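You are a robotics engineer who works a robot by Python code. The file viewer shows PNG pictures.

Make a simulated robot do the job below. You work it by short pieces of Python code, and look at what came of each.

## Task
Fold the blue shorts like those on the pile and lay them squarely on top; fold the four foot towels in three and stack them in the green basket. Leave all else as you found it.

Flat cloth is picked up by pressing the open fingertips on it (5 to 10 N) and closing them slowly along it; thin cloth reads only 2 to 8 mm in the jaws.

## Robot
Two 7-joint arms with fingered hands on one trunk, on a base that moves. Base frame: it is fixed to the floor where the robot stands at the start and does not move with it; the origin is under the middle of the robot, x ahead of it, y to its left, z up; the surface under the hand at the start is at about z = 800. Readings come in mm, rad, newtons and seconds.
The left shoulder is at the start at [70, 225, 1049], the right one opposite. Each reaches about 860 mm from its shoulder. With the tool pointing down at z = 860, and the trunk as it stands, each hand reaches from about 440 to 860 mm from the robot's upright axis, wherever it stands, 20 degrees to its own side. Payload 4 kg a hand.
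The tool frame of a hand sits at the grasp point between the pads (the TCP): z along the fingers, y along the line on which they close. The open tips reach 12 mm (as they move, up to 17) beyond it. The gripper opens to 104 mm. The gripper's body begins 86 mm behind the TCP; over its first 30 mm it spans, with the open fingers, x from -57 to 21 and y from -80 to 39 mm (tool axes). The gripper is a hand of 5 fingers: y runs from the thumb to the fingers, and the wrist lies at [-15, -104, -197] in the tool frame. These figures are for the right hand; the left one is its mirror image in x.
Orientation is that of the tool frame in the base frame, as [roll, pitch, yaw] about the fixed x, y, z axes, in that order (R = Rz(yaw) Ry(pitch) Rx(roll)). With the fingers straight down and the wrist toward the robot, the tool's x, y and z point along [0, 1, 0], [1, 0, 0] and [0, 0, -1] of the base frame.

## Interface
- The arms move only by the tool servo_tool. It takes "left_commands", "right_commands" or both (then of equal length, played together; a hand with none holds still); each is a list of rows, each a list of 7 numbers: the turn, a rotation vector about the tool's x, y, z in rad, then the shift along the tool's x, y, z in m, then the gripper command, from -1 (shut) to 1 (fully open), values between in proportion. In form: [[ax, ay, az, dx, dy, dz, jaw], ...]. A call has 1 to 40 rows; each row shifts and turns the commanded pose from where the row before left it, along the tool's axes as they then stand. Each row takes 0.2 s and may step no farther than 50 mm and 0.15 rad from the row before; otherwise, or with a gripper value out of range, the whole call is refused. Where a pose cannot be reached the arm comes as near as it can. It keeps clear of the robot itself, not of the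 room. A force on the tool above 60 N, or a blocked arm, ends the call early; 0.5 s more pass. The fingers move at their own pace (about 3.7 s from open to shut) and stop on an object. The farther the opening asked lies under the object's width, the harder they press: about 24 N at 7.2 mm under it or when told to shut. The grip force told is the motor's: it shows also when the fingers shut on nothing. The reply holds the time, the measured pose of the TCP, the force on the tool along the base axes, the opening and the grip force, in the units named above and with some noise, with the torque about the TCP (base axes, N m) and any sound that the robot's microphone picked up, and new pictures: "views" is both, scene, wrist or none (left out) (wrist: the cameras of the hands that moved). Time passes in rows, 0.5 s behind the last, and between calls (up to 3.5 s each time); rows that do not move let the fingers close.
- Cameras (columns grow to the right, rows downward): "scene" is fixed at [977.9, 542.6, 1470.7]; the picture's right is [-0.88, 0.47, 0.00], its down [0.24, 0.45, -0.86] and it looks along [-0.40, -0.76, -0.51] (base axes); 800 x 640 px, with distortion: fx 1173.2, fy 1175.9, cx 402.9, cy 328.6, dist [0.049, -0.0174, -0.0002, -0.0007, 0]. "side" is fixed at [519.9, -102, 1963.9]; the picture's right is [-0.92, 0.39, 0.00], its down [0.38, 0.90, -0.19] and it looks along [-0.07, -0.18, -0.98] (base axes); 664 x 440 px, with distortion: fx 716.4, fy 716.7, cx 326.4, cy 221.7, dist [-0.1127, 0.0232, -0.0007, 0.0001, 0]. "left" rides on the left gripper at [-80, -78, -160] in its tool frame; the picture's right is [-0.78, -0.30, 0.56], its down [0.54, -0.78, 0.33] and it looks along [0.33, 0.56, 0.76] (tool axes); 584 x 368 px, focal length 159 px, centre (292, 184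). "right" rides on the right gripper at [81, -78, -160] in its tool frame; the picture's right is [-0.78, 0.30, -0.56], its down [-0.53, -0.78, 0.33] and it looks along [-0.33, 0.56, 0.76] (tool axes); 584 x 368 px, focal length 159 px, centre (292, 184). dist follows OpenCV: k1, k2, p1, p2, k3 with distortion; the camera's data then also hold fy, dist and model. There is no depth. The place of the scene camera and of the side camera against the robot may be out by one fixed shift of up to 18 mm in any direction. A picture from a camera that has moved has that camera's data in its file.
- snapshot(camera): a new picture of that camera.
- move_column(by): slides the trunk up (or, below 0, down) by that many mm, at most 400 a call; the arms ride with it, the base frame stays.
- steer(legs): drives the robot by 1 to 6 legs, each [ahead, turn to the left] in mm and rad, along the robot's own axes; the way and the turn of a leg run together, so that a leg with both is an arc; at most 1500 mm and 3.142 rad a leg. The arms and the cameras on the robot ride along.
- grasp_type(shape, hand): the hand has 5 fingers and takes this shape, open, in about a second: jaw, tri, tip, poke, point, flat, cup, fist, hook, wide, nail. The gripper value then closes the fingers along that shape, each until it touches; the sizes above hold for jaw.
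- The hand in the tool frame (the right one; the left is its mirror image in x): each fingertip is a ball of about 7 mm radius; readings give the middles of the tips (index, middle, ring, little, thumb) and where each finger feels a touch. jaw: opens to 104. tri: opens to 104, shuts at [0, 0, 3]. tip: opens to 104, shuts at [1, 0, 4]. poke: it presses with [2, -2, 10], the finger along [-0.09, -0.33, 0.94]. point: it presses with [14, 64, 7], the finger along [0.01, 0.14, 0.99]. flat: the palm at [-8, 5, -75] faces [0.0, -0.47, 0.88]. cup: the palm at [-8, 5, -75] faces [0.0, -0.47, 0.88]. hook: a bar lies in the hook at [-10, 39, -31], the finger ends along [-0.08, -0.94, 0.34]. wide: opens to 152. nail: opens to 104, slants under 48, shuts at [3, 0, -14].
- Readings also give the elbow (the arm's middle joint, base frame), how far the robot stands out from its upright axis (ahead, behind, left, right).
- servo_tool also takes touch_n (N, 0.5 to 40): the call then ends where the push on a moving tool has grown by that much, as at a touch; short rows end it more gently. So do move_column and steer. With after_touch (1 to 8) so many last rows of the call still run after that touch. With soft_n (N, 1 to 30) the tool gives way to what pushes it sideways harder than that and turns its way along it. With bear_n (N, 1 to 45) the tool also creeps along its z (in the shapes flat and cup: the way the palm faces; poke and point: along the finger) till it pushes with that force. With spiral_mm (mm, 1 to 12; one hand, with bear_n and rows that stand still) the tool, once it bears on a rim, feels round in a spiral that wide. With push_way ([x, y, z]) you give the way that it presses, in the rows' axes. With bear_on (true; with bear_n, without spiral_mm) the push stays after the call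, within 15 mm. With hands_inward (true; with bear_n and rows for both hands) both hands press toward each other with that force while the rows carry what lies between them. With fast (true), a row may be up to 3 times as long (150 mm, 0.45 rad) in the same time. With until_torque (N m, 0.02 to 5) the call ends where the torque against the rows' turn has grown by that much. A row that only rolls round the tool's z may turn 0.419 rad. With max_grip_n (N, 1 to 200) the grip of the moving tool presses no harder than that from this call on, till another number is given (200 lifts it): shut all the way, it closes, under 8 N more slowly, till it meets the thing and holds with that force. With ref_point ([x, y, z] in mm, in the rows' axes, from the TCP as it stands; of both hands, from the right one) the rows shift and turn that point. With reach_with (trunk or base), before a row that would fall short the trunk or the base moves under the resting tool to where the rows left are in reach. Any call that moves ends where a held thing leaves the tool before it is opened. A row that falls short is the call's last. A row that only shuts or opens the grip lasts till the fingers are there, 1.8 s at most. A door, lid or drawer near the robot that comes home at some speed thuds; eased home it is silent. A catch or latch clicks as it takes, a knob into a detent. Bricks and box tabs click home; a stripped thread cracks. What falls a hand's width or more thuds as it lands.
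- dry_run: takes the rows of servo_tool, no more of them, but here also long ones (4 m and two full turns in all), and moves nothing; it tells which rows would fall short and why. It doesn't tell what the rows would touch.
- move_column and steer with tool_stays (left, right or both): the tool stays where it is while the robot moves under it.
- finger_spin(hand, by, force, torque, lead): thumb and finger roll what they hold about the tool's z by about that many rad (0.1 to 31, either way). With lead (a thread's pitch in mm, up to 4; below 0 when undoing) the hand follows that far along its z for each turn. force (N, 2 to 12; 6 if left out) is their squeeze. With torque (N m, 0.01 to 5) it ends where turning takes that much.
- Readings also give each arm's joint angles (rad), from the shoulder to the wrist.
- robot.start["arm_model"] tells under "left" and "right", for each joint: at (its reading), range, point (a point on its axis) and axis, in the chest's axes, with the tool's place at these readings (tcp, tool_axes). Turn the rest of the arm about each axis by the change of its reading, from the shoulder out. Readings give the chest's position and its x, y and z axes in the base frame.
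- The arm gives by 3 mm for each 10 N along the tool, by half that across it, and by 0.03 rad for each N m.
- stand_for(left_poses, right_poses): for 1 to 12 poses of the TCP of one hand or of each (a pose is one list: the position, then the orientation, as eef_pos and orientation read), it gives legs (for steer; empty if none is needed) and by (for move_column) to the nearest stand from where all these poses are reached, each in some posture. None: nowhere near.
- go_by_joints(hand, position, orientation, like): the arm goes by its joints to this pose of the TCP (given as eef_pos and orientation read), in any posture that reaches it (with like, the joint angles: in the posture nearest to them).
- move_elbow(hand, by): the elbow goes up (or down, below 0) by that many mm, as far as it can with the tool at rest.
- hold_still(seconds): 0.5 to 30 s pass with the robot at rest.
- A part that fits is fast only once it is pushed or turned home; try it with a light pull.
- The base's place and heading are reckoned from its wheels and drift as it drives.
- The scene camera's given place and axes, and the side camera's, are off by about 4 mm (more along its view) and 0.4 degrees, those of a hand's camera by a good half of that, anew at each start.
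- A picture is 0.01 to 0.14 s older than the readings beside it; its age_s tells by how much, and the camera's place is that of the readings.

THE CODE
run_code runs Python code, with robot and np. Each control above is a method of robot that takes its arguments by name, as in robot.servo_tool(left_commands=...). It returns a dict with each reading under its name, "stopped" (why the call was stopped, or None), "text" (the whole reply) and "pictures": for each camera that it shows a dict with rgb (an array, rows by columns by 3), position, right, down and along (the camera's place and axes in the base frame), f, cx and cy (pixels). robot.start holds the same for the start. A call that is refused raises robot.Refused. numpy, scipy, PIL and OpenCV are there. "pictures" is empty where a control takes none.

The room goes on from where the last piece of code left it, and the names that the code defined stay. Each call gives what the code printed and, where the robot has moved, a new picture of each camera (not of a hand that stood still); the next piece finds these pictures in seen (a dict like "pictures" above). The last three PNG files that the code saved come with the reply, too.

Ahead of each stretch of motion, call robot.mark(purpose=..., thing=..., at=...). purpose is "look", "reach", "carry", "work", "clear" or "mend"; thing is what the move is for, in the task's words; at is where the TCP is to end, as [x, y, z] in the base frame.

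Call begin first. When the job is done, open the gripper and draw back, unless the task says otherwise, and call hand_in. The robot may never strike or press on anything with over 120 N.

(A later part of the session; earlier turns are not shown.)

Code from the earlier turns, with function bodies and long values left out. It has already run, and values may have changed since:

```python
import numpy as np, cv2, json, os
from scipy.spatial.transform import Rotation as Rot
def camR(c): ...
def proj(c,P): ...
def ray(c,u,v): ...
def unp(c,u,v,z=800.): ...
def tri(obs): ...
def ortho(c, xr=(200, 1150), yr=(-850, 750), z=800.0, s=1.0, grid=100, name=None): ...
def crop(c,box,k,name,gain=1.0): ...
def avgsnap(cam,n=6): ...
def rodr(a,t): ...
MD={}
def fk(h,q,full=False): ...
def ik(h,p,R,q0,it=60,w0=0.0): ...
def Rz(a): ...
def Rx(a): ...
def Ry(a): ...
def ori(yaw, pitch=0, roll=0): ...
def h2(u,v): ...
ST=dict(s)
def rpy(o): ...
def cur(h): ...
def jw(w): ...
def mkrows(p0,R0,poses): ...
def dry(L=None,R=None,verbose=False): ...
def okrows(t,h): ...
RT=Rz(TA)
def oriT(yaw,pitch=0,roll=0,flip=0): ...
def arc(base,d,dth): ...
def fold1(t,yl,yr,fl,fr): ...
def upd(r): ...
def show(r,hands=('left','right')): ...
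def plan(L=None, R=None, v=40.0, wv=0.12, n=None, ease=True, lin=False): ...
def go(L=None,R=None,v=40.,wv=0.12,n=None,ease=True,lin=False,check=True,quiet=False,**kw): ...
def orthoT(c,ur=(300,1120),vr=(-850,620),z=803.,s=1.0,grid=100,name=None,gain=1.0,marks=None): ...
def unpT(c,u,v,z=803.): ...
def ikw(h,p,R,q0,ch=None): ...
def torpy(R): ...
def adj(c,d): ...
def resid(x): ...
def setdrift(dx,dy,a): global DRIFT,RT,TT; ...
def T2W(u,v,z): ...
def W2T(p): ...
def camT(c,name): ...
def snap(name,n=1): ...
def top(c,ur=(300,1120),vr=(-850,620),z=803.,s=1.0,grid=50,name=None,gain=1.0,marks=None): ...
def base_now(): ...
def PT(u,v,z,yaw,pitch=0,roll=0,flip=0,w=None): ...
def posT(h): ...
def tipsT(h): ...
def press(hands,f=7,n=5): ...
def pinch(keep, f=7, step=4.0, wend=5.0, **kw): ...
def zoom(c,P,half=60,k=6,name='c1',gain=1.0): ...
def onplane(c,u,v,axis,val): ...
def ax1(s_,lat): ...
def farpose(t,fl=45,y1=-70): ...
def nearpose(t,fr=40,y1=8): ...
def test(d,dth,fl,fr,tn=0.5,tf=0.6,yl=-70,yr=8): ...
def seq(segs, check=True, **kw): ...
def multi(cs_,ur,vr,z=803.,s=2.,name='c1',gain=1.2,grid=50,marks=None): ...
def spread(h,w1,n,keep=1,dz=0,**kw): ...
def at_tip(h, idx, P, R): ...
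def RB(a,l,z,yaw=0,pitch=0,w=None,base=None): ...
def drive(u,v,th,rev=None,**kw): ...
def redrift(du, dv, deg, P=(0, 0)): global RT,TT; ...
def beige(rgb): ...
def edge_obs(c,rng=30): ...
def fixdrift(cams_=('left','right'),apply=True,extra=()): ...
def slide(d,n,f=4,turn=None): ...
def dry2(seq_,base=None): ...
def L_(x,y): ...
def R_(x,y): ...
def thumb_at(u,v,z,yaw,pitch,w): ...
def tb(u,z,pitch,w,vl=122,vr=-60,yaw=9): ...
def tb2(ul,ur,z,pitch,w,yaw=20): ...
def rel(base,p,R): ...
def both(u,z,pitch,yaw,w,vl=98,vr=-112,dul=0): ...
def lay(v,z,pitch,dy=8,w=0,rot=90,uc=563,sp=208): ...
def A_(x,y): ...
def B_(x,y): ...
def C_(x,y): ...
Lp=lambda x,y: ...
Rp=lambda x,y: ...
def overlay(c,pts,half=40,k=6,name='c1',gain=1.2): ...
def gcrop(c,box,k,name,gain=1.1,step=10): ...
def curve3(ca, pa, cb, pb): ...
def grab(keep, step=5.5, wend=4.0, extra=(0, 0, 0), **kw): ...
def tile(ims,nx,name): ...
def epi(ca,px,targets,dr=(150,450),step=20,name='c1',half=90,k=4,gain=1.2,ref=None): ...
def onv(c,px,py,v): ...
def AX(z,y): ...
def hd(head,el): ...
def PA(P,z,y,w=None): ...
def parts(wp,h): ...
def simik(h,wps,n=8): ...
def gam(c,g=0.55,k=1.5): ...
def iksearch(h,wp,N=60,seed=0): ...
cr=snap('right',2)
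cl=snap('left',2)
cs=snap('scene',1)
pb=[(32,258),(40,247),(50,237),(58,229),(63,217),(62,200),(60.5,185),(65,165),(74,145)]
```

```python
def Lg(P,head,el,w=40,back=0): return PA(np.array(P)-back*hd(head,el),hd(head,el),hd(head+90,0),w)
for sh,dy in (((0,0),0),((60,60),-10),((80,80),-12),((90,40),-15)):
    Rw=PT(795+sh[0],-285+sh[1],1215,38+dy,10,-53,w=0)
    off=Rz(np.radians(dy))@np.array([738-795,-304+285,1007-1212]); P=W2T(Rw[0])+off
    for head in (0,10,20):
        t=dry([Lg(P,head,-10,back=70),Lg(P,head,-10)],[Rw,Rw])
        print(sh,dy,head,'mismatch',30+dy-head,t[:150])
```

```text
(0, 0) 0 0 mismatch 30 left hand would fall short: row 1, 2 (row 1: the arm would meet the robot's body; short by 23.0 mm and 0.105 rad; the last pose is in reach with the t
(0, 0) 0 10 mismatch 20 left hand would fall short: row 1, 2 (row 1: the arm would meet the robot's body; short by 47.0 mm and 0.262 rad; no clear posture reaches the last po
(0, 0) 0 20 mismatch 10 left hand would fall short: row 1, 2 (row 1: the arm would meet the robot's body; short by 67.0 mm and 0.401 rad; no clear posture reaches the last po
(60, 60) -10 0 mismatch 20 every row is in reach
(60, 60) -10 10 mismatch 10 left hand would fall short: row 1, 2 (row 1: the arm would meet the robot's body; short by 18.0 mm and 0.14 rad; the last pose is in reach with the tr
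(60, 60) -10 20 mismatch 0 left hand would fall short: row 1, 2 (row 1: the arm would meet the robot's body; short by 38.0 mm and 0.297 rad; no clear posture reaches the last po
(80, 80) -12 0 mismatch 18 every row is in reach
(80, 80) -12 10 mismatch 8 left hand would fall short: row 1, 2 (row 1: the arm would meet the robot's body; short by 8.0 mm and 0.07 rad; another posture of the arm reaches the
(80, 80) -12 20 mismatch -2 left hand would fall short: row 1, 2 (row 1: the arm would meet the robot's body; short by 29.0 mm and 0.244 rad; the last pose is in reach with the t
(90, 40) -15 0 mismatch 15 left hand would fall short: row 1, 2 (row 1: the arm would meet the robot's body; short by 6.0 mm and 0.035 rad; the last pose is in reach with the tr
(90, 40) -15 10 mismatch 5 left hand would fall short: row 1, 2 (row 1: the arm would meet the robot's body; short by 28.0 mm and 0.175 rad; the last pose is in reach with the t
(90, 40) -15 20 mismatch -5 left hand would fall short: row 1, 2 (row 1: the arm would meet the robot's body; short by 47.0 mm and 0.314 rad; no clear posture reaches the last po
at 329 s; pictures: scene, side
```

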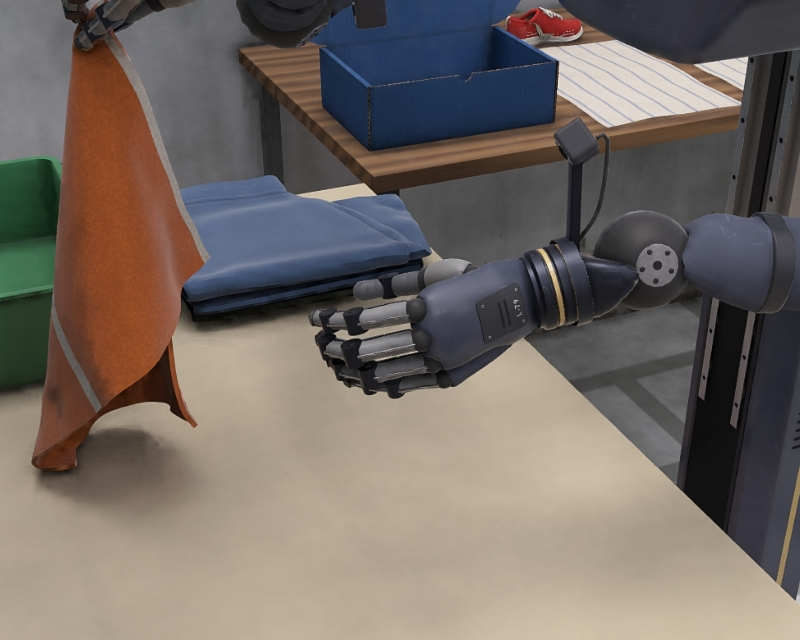

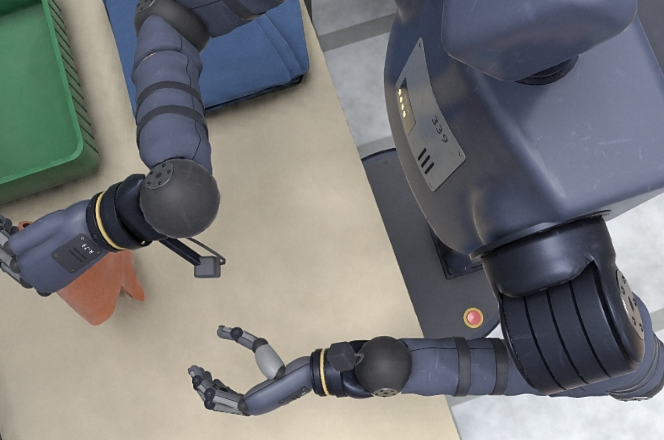

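```python
Rw=PT(855,-200,1218,23,10,-60,w=0); Lw=Lg((795,-204,1012),-2,-10,42,back=90)
print(dry([Lw,Lg((795,-204,1012),-2,-10,42)],[Rw,Rw]))
robot.mark(purpose='reach',thing='orange foot towel',at=T2W(795,-204,1012).round().tolist())
go(L=[Lw],R=[Rw],wv=0.09,v=15)
cr=snap('right',1); cl=snap('left',1); cs=snap('scene',1)
gcrop(cr,(0,120,200,290),5,'c1'); gcrop(cl,(270,130,480,320),5,'c2',1.3)
```

```text
every row is in reach
rows 12, wall 17s; err {'left': [9.2, -8.0, 0.5], 'right': [9.3, -7.5, -1.0]}
t=332.2 stopped=None
 left: T[706.0, -201.0, 1028.1] F=[-3.7, 1.7, 1.1] w=43.6 g=0.0 elbowT=[290.0, -75.0, 1020.0]
 right: T[854.7, -199.6, 1217.0] F=[-1.5, 0.4, -1.6] w=0.0 g=23.8 elbowT=[609.0, -394.0, 1250.0]
  left joints allow a turn about the tool's z of: [2.618, -0.175]
  right joints allow a turn about the tool's z of: [0.524, -1.396]
at 333 s; pictures: scene, right, left, side, c1.png, c2.png
```

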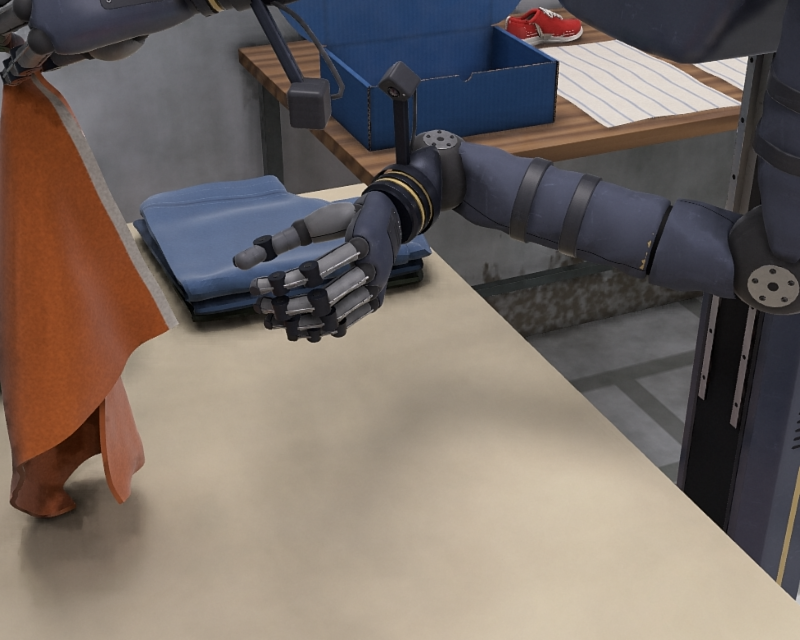

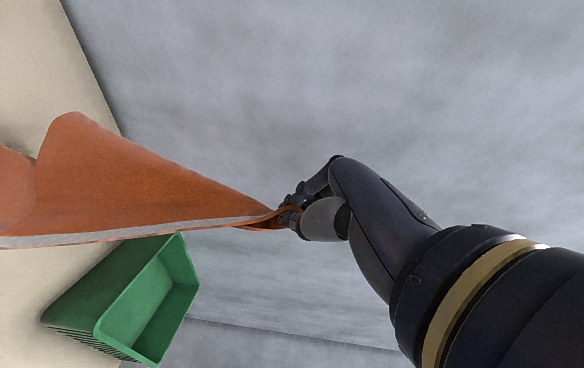

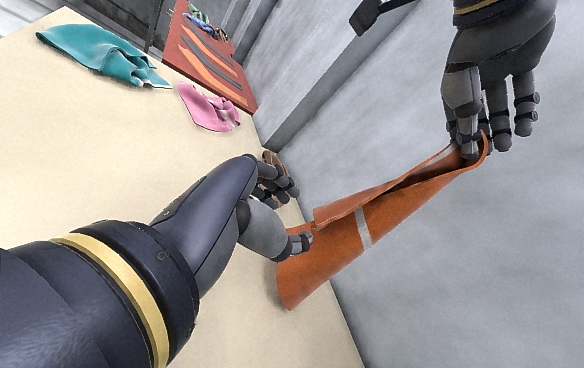

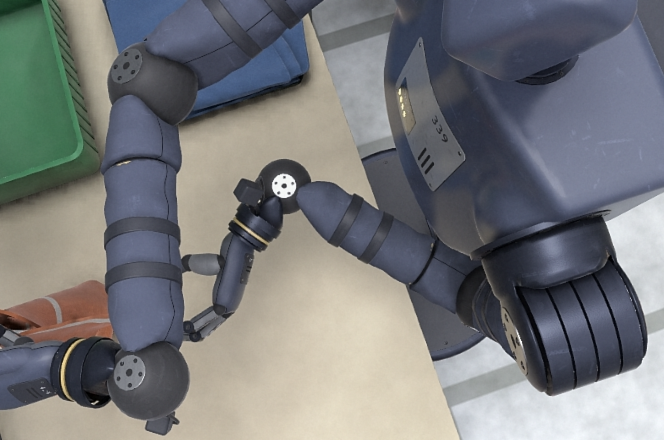

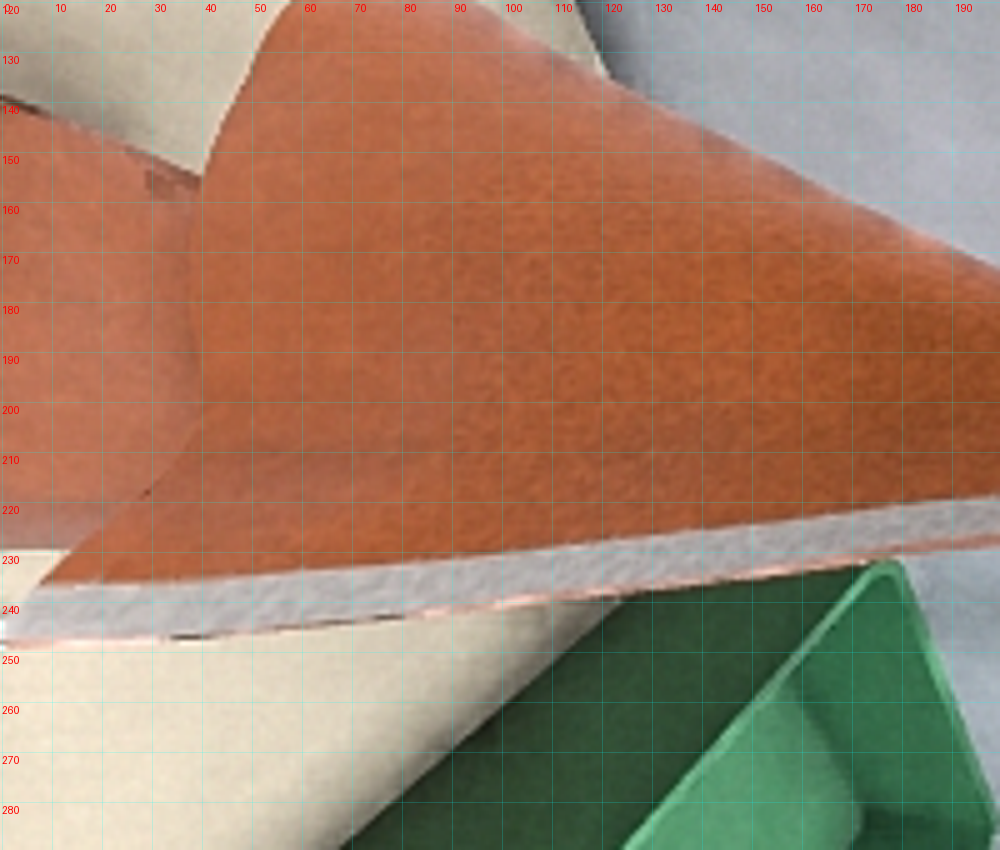

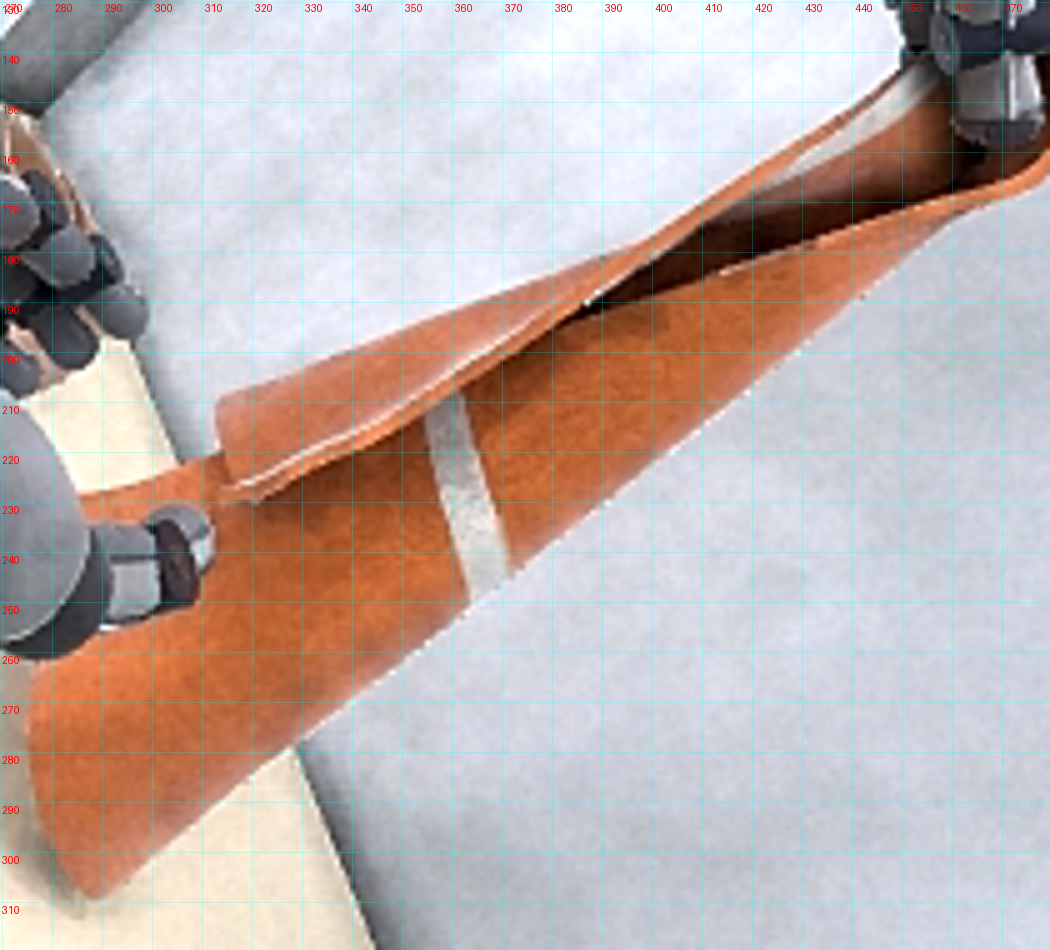

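```python
cr=snap('right',1); cl=snap('left',1); cs=snap('scene',1)
gcrop(cl,(280,180,380,260),8,'c2',1.3,step=5); gcrop(cs,(100,240,210,400),6,'c3',1.2); gcrop(cr,(0,180,100,270),8,'c1')
print(tri([(cl,315,229),(cs,178,324)]))
```

```text
(array([ 773.74648332, -206.90753652,  999.44549783]), [array([-3.6, -0.6]), array([-5.3, -5. ])])
at 334 s; pictures: c2.png, c3.png, c1.png
```

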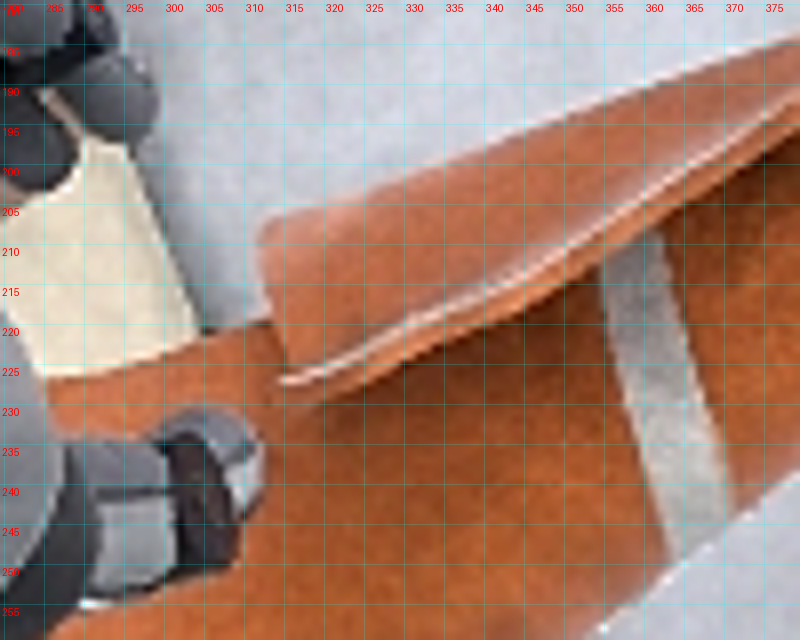

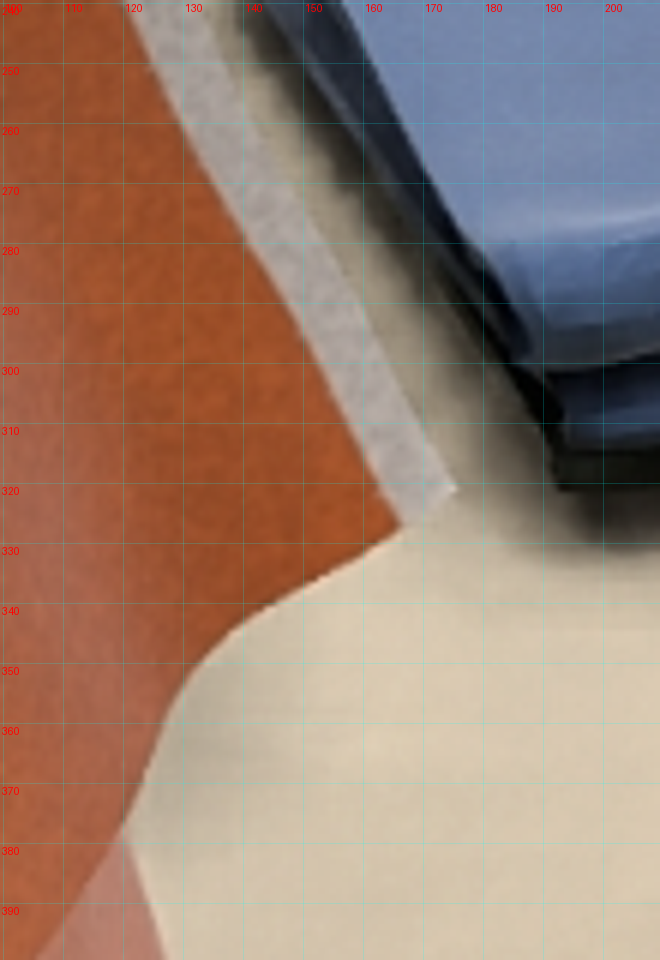

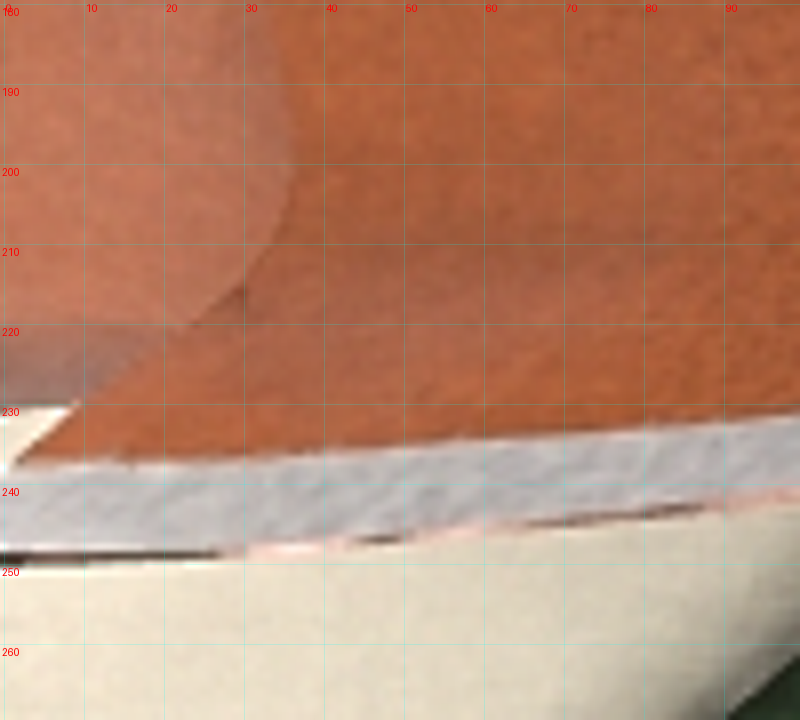

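```python
print(tri([(cl,314.5,228),(cr,-12,249)]),tri([(cl,314.5,228),(cs,175.5,321)]),tri([(cr,1,237.5),(cs,166.5,327)]))
print(curve3(cr,[(10,249),(40,248),(80,244),(120,240)],cl,[(314,228),(325,224),(340,217),(360,205),(380,193),(400,180)]))
print(curve3(cr,[(10,229),(22,220),(32,210),(36,195)],cs,[(166.5,327),(150,337),(138,345),(130,353),(125,365),(120,378)]))
```

```text
(array([ 770.13448243, -207.0297414 , 1004.05352382]), [array([-2.3, -0.9]), array([9.8, 0.1])]) (array([ 774.27008307, -206.32575624, 1000.99652304]), [array([-2.3, -0.4]), array([-3.4, -3.2])]) (array([ 778.97604771, -207.05730483,  993.00992493]), [array([ 1.1, -0.1]), array([0.5, 0.2])])
[[ 772.5 -209.4 1007.7    0.1    3. ]
 [ 777.3 -211.  1023.2    0.1   24. ]
 [ 785.4 -211.2 1046.1    0.    57. ]
 [ 793.1 -208.9 1074.1    0.1   98. ]]
[[ 784.6 -203.4  993.4    0.1   18. ]
 [ 793.9 -203.3  989.5    0.    54. ]
 [ 803.3 -200.6  986.5    0.    90. ]
 [ 809.2 -186.6  992.     0.   107. ]]
at 334 s; pictures: none, as the robot has not moved
```

```python
P=(795,-206,1012)
print(dry([Lg(P,1,-6,40,back=40),Lg(P,1,-6,36)]))
go(L=[Lg(P,1,-7,40,back=40),Lg(P,1,-6,36)],v=25)
cl=snap('left',1); cs=snap('scene',1)
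gcrop(cl,(250,150,380,280),6,'c2',1.3); gcrop(cs,(80,240,260,400),5,'c3',1.2)
```

```text
left hand would fall short: row 2 (row 2: the arm would meet the robot's body; short by 38.0 mm and 0.0 rad; the last pose is in reach with the trunk moved by -50.0 mm; with reach_with the robot looks for a place from which the rows are in reach)
NOT RUN: left hand would fall short: row 5, 6 (row 5: the arm would meet the robot's body; short by 15.0 mm and 0.0 rad; the last pose is in reach with the trunk moved by -50.0 mm; with reach_with the robot looks for a place from which the rows are in reach)
Traceback (most recent call last):
  File "code123", line 3, in <module>
    go(L=[Lg(P,1,-7,40,back=40),Lg(P,1,-6,36)],v=25)
    ~~^^^^^^^^^^^^^^^^^^^^^^^^^^^^^^^^^^^^^^^^^^^^^^
  File "code10", line 53, in go
    if 'fall short' in t: print('NOT RUN:',t[:900]); raise RuntimeError('dry run fails')
                                                     ^^^^^^^^^^^^^^^^^^^^^^^^^^^^^^^^^^^
RuntimeError: dry run fails
at 334 s; pictures: scene, side
```

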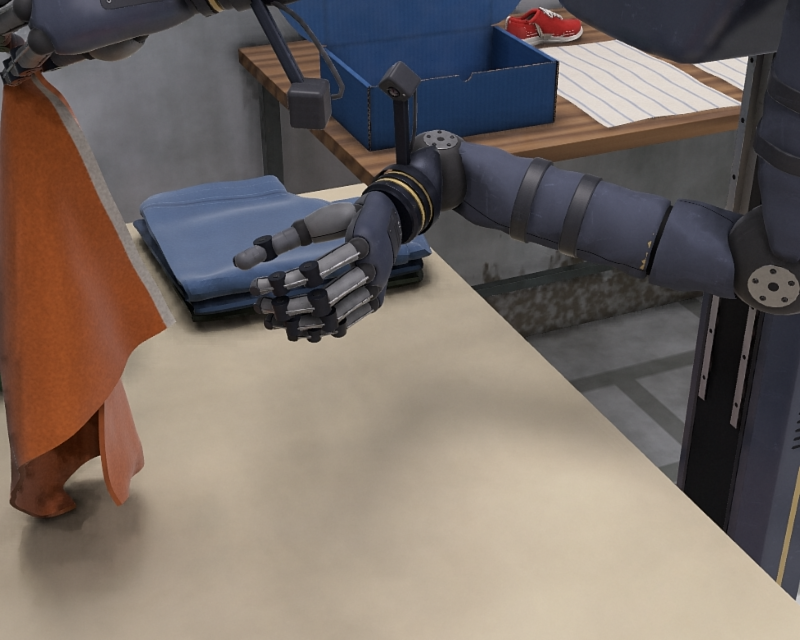

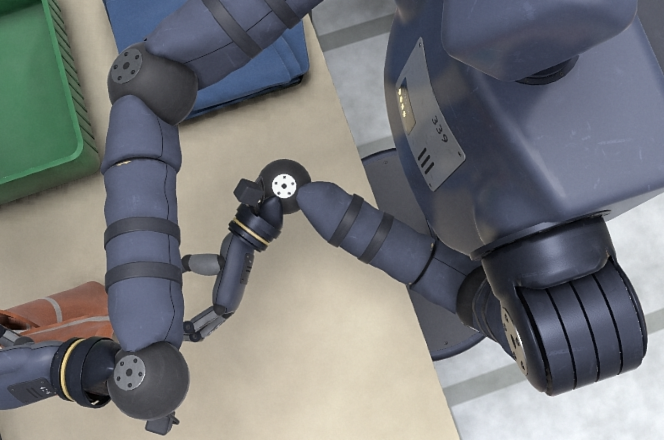

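```python
ok=None
for head,el in ((-2,-10),(-5,-10),(-8,-8),(-8,-14),(-12,-10),(-15,-10)):
    t=dry([Lg(P,head,el,40,back=40),Lg(P,head,el,36),Lg(P,head,el,36,back=-6)]); print(head,el,t[:120])
    if 'every' in t: ok=(head,el); break
go(L=[Lg(P,*ok,40,back=40),Lg(P,*ok,36)],v=25)
cl=snap('left',1); cs=snap('scene',1)
gcrop(cl,(250,150,380,280),6,'c2',1.3); gcrop(cs,(80,240,260,400),5,'c3',1.2)
```

```text
-2 -10 every row is in reach
rows 6, wall 7s; err {'left': [10.0, -7.9, 0.3]}
t=335.7 stopped=None
 left: T[795.4, -206.0, 1012.3] F=[-5.2, 1.1, 2.0] w=35.6 g=0.2 elbowT=[408.0, -56.0, 1033.0]
  left joints allow a turn about the tool's z of: [4.538, -0.175]
at 336 s; pictures: scene, left, side, c2.png, c3.png
```

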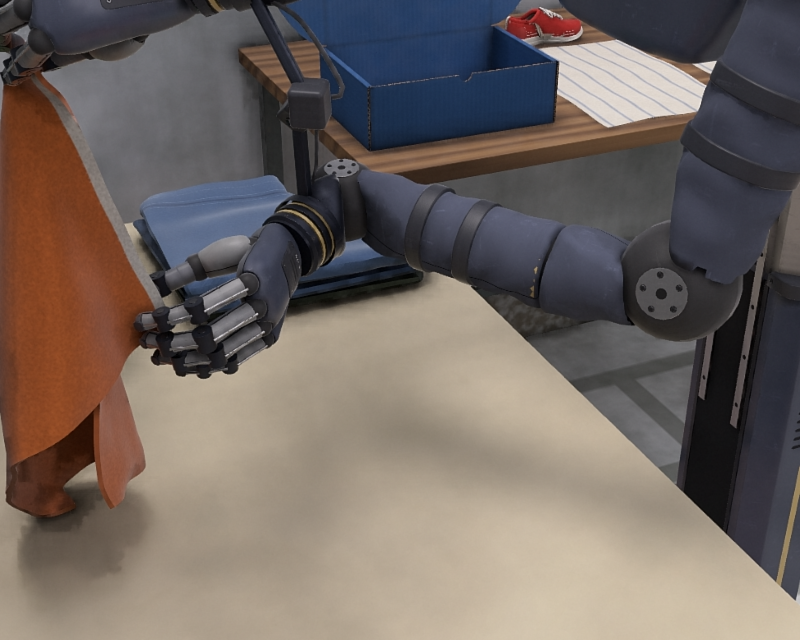

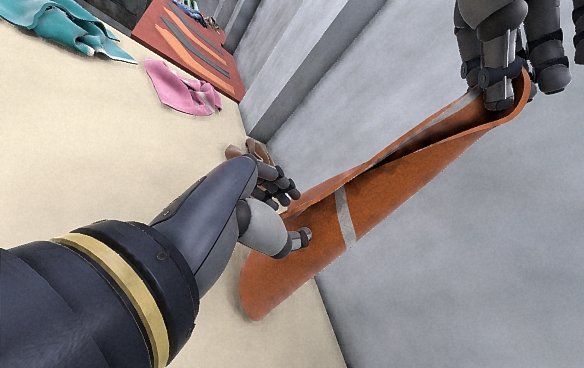

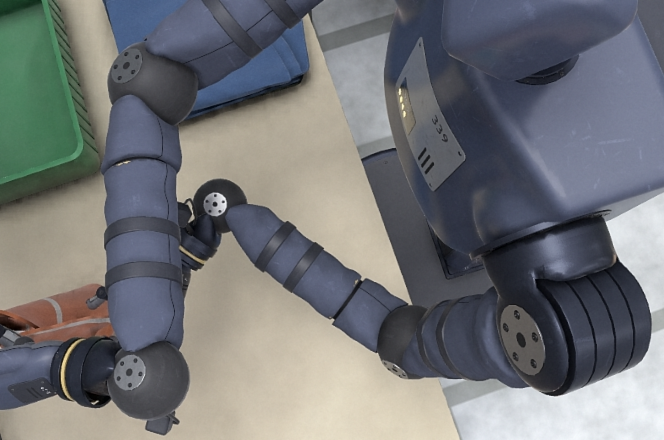

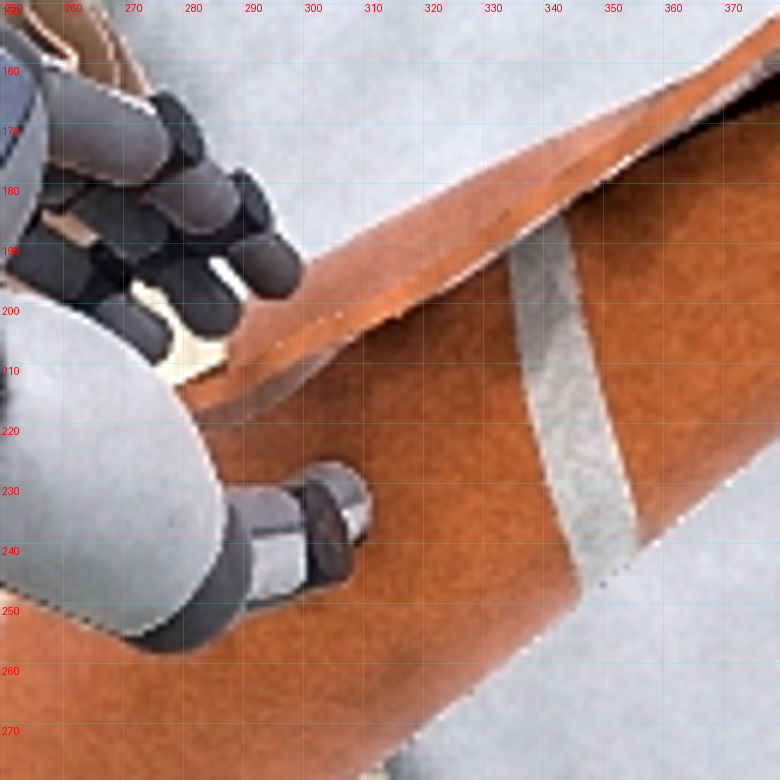

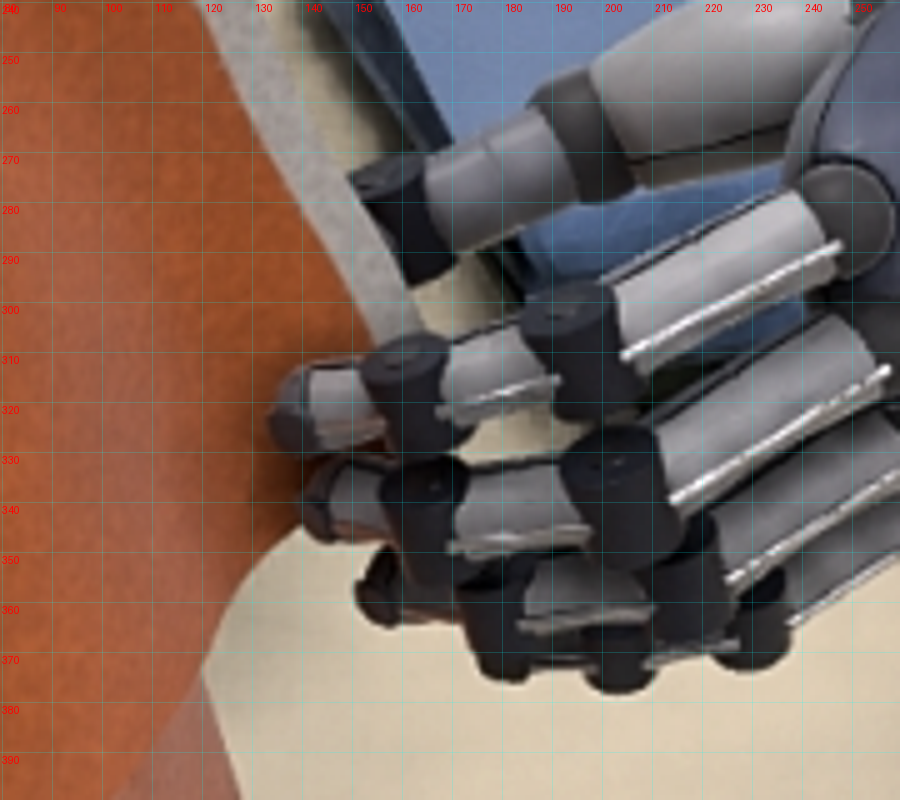

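```python
grab({'left':0})
V0=-250; HS=108
def PR(u,z,pitch,w=0,hs=None,rl=12,rr=12,yaw=0,v0=None):
    hs=HS if hs is None else hs; v0=V0 if v0 is None else v0
    return (PT(u,v0+hs,z,-yaw,pitch,-rl,w=w),PT(u,v0-hs,z,yaw,pitch,rr,w=w))
plan_=[PR(335,1090,10),PR(500,960,0),PR(650,860,-25),PR(620,915,0),PR(540,900,35),PR(479,825,55),PR(320,835,70,30),PR(346,800,80,30),PR(380,880,50),PR(450,915,15),PR(540,832,-30),PR(420,826,0,50),PR(350,805,80,40),PR(350,1000,40)]
q0={h:np.array([1.15,0.6,-0.86,1.8,0.7,-1.4,0.8]) for h in ('left','right')}
def simplan(pl,base,chz,q0,h='right',n=5,verbose=True):
    Rb=Rz(np.radians(base[2])); b=np.array([base[0],base[1],chz]); q=q0.copy(); prev=None; worst=0
    for pr in pl:
        p,R,_=pr[0 if h=='left' else 1]; p=Rb.T@(W2T(p)-b); R=Rb.T@RT.T@R
        if prev is None: q,e1,e2=ik(h,p,R,q,it=200)
        else:
            rv=Rot.from_matrix(prev[1].T@R).as_rotvec()
            for k in np.arange(1,n+1)/n: q,e1,e2=ik(h,prev[0]+(p-prev[0])*k,prev[1]@Rot.from_rotvec(rv*k).as_matrix(),q)
        prev=(p,R); worst=max(worst,e1)
        if verbose: print(q.round(2),round(e1),round(e2,2),(Rb@fk(h,q,True)[2][3]+b).round())
    return worst
for chz in (1100,1150,1250):
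    print(chz,[(ub,round(simplan(plan_,(ub,V0,0),chz,q0['right'],verbose=False))) for ub in (-60,-100,-140,-180,-220,-260)])
```

```text
t=340.1 stopped=None
 left: T[795.2, -206.1, 1012.5] F=[-5.3, 1.1, 2.1] w=0.0 g=23.4 elbowT=[407.0, -56.0, 1032.0]
  left_mean force: [-5.22, 1.18, 2.0]
  right_mean force: [-1.12, -0.23, -1.64]
  left joints allow a turn about the tool's z of: [4.538, -0.175]
wall 16
1100 [(-60, 87), (-100, 354), (-140, 66), (-180, 103), (-220, 135), (-260, 233)]
1150 [(-60, 78), (-100, 328), (-140, 318), (-180, 109), (-220, 137), (-260, 184)]
1250 [(-60, 35), (-100, 54), (-140, 264), (-180, 254), (-220, 244), (-260, 218)]
at 340 s; pictures: scene, left, side
```

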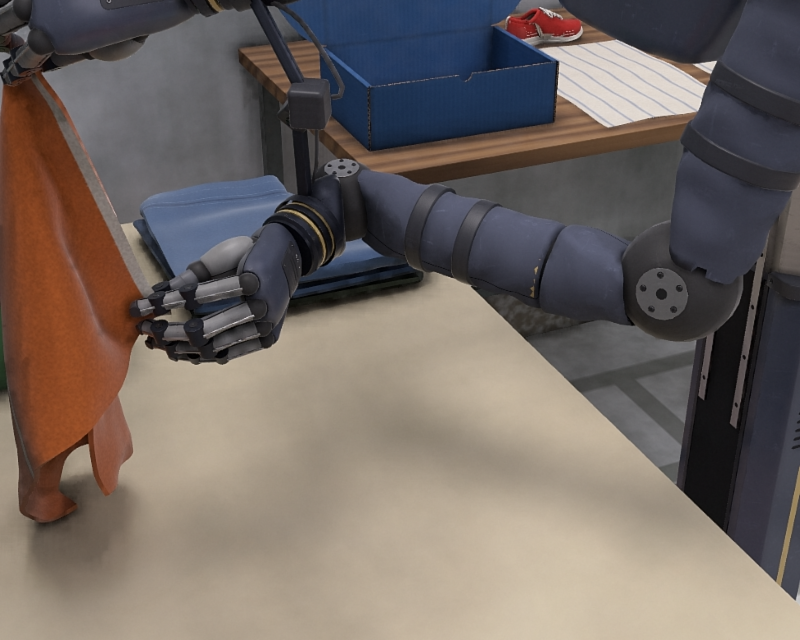

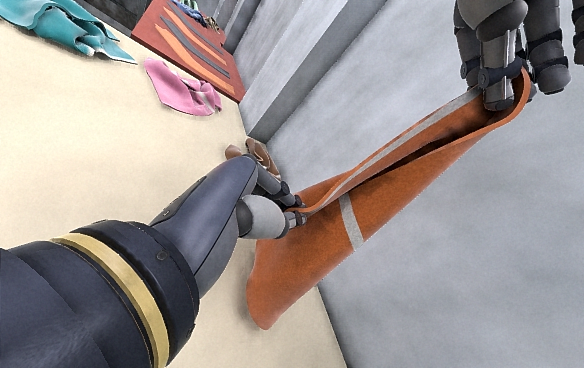

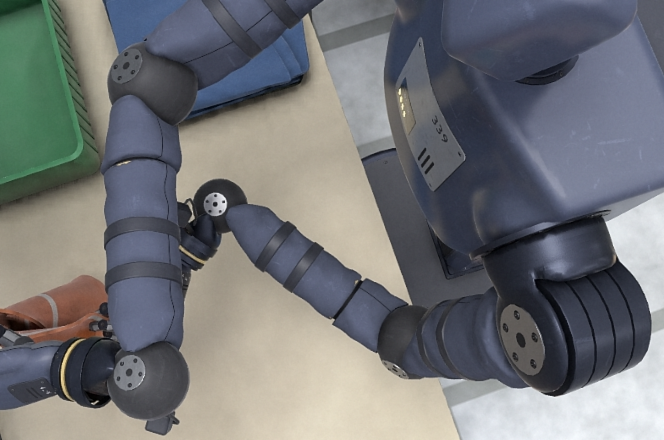

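```python
Ra=np.array([845,-265,1225.]); Rb_=np.array([840,-325,1220.]); Rc=np.array([835,-357,1200.])
Ls=[Lg(Ra+(-80,60,-183),-42,-15,0),PT(*(Rb_+(-55,150,-132)),15,12,-50,w=0),PT(*(Rc+(-15,200,-50)),4,18,-25,w=0),PT(*(Rc+(0,212,0)),0,20,-12,w=0)]
Rs=[PT(*Ra,12,15,-20,w=0),PT(*Rb_,0,20,10,w=0),PT(837,-350,1207,0,20,20,w=0),PT(*Rc,0,20,25,w=0)]
for a,b in zip(Ls,Rs): print(round(np.linalg.norm(a[0]-b[0])),parts(a,'left'),parts(b,'right'))
out,rows=plan(Ls,Rs,35,0.12); print([round(np.linalg.norm(a[0]-b[0])) for a,b in zip(out['left'],out['right'])])
robot.mark(purpose='work',thing='orange foot towel',at=Rs[-1][0].round().tolist())
go(L=Ls,R=Rs,v=35)
print(ST['left_joint angles'],ST['right_joint angles'])
```

```text
209 {'wrist': [551.0, -152.0, 1078.0], 'cam': [614.0, -174.0, 1162.0], 'little': [756.0, -170.0, 1005.0]} {'wrist': [687.0, -244.0, 1382.0], 'cam': [713.0, -159.0, 1323.0], 'little': [863.0, -296.0, 1262.0]}
207 {'wrist': [622.0, -52.0, 1179.0], 'cam': [660.0, -136.0, 1233.0], 'little': [797.0, -128.0, 1072.0]} {'wrist': [677.0, -374.0, 1364.0], 'cam': [708.0, -273.0, 1355.0], 'little': [855.0, -371.0, 1237.0]}
202 {'wrist': [661.0, -71.0, 1282.0], 'cam': [691.0, -172.0, 1296.0], 'little': [836.0, -109.0, 1155.0]} {'wrist': [678.0, -431.0, 1341.0], 'cam': [703.0, -329.0, 1348.0], 'little': [855.0, -397.0, 1217.0]}
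212 {'wrist': [672.0, -89.0, 1343.0], 'cam': [702.0, -191.0, 1336.0], 'little': [850.0, -99.0, 1216.0]} {'wrist': [678.0, -454.0, 1326.0], 'cam': [700.0, -351.0, 1342.0], 'little': [854.0, -404.0, 1206.0]}
[213, 214, 214, 213, 212, 211, 209, 207, 206, 205, 206, 207, 207, 206, 204, 202, 202, 204, 209, 212]
rows 20, wall 32s; err {'left': [9.4, -7.3, -0.4], 'right': [10.4, -8.3, 0.7]}
t=344.9 stopped=None
 left: T[834.8, -144.4, 1199.6] F=[-1.8, -1.8, 0.0] w=0.0 g=24.0 elbowT=[548.0, 193.0, 1300.0]
 right: T[835.8, -357.4, 1200.7] F=[0.5, -0.3, -1.0] w=0.0 g=24.0 elbowT=[513.0, -652.0, 1154.0]
  left joints allow a turn about the tool's z of: [0.873, -1.92]
  right joints allow a turn about the tool's z of: [1.047, -3.665]
[1.358, 0.81, -1.328, 2.049, 0.588, -1.208, 1.372] [0.768, 0.572, -0.592, 2.019, 0.571, -1.23, 0.925]
at 345 s; pictures: scene, right, left, side
```

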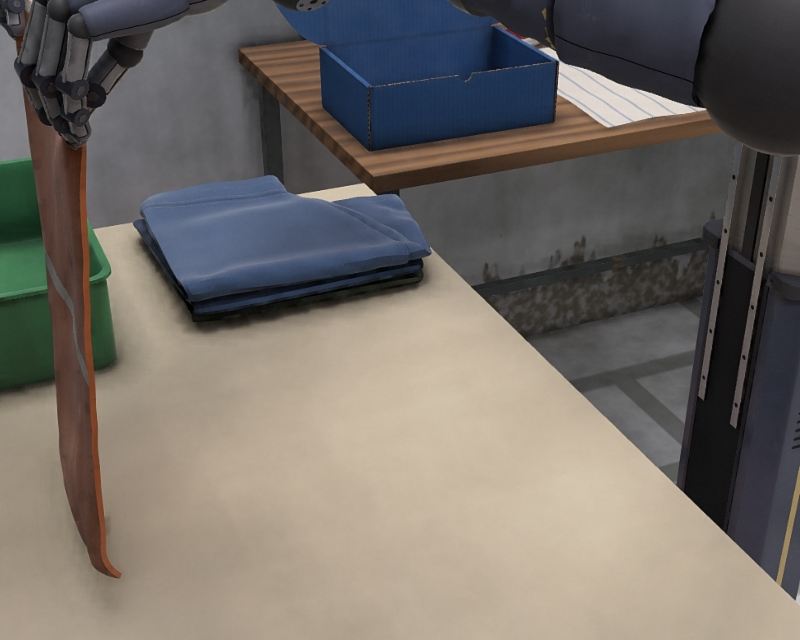

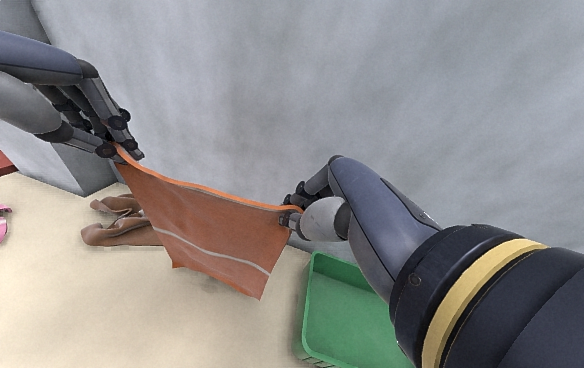

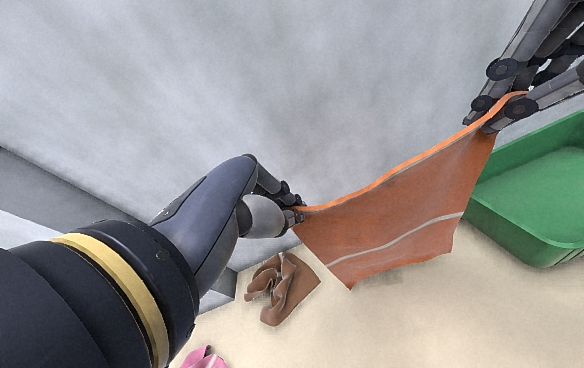

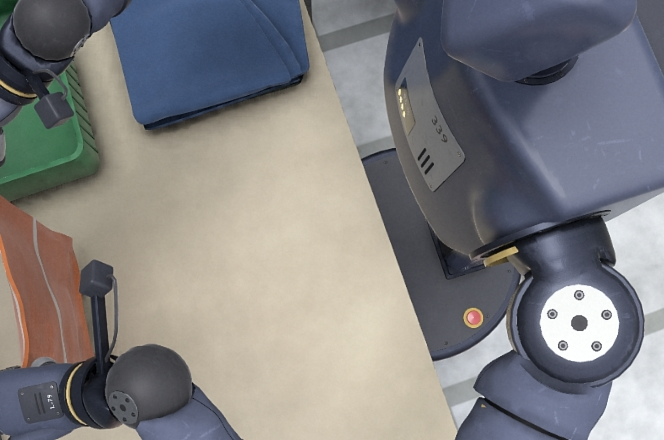

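```python
cl=snap('left',2); cr=snap('right',2); cs=snap('scene',1)
gcrop(cl,(280,80,540,300),5,'c1',1.2); gcrop(cr,(100,130,320,310),6,'c2',1.2)
def bestq(h,wp,base,chz,N=25,seed=0):
    Rb=Rz(np.radians(base[2])); b=np.array([base[0],base[1],chz]); rg=np.random.default_rng(seed); m=MD[h]['rng']; out=[]
    p=Rb.T@(W2T(wp[0])-b); R=Rb.T@RT.T@wp[1]
    for i in range(N):
        q,e1,e2=ik(h,p,R,rg.uniform(m[:,0],m[:,1])*0.5+0.5*np.array([0.8,0.6,-0.8,1.8,0.5,-0.5,0.8]),it=50)
        if e1<2 and e2<0.02: out.append((np.min(np.minimum(q-m[:,0],m[:,1]-q)),q,Rb@fk(h,q,True)[2][3]+b))
    return sorted(out,key=lambda x:-x[0])
for chz,ub in ((1150,-100),(1150,-160),(1250,-100)):
    print(chz,ub)
    for i in (0,2,5,7,10):
        o=bestq('right',plan_[i][1],(ub,V0,0),chz,N=12)
        print('  ',i,(round(o[0][0],2),o[0][1].round(2).tolist(),o[0][2].round().tolist()) if o else None)
```

```text
1150 -100
   0 (np.float64(0.08), [2.8, 0.64, -2.42, 2.43, -1.88, 0.77, -1.25], [76.0, -660.0, 1402.0])
   2 None
   5 (np.float64(0.7), [0.12, 0.45, -0.67, 1.82, -1.15, -0.54, 1.68], [22.0, -609.0, 852.0])
   7 (np.float64(0.8), [-0.23, 0.4, -0.65, 1.68, 0.73, 0.93, -0.56], [-85.0, -593.0, 846.0])
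   10 (np.float64(0.68), [1.29, 0.35, -1.33, 0.96, 1.34, -1.33, 0.69], [276.0, -569.0, 1067.0])
1150 -160
   0 (np.float64(0.24), [1.28, 0.68, -0.82, 2.24, 0.92, -1.77, 1.25], [169.0, -671.0, 1087.0])
   2 None
   5 (np.float64(0.89), [0.37, 0.49, -0.84, 1.63, -1.11, -0.59, 1.83], [30.0, -616.0, 877.0])
   7 (np.float64(0.78), [0.27, 0.59, -1.23, 1.56, 1.28, 1.22, -0.76], [-8.0, -643.0, 878.0])
   10 None
1250 -100
   0 None
   2 None
   5 (np.float64(0.94), [0.37, 0.54, -1.17, 1.47, 1.73, 0.84, -0.88], [83.0, -629.0, 980.0])
   7 (np.float64(0.57), [-0.19, 0.17, -0.49, 1.2, 0.35, 1.12, -0.22], [-75.0, -522.0, 926.0])
   10 (np.float64(0.65), [1.17, 0.25, -1.39, 0.73, 1.35, -1.14, 0.57], [270.0, -537.0, 1127.0])
at 349 s; pictures: c1.png, c2.png
```

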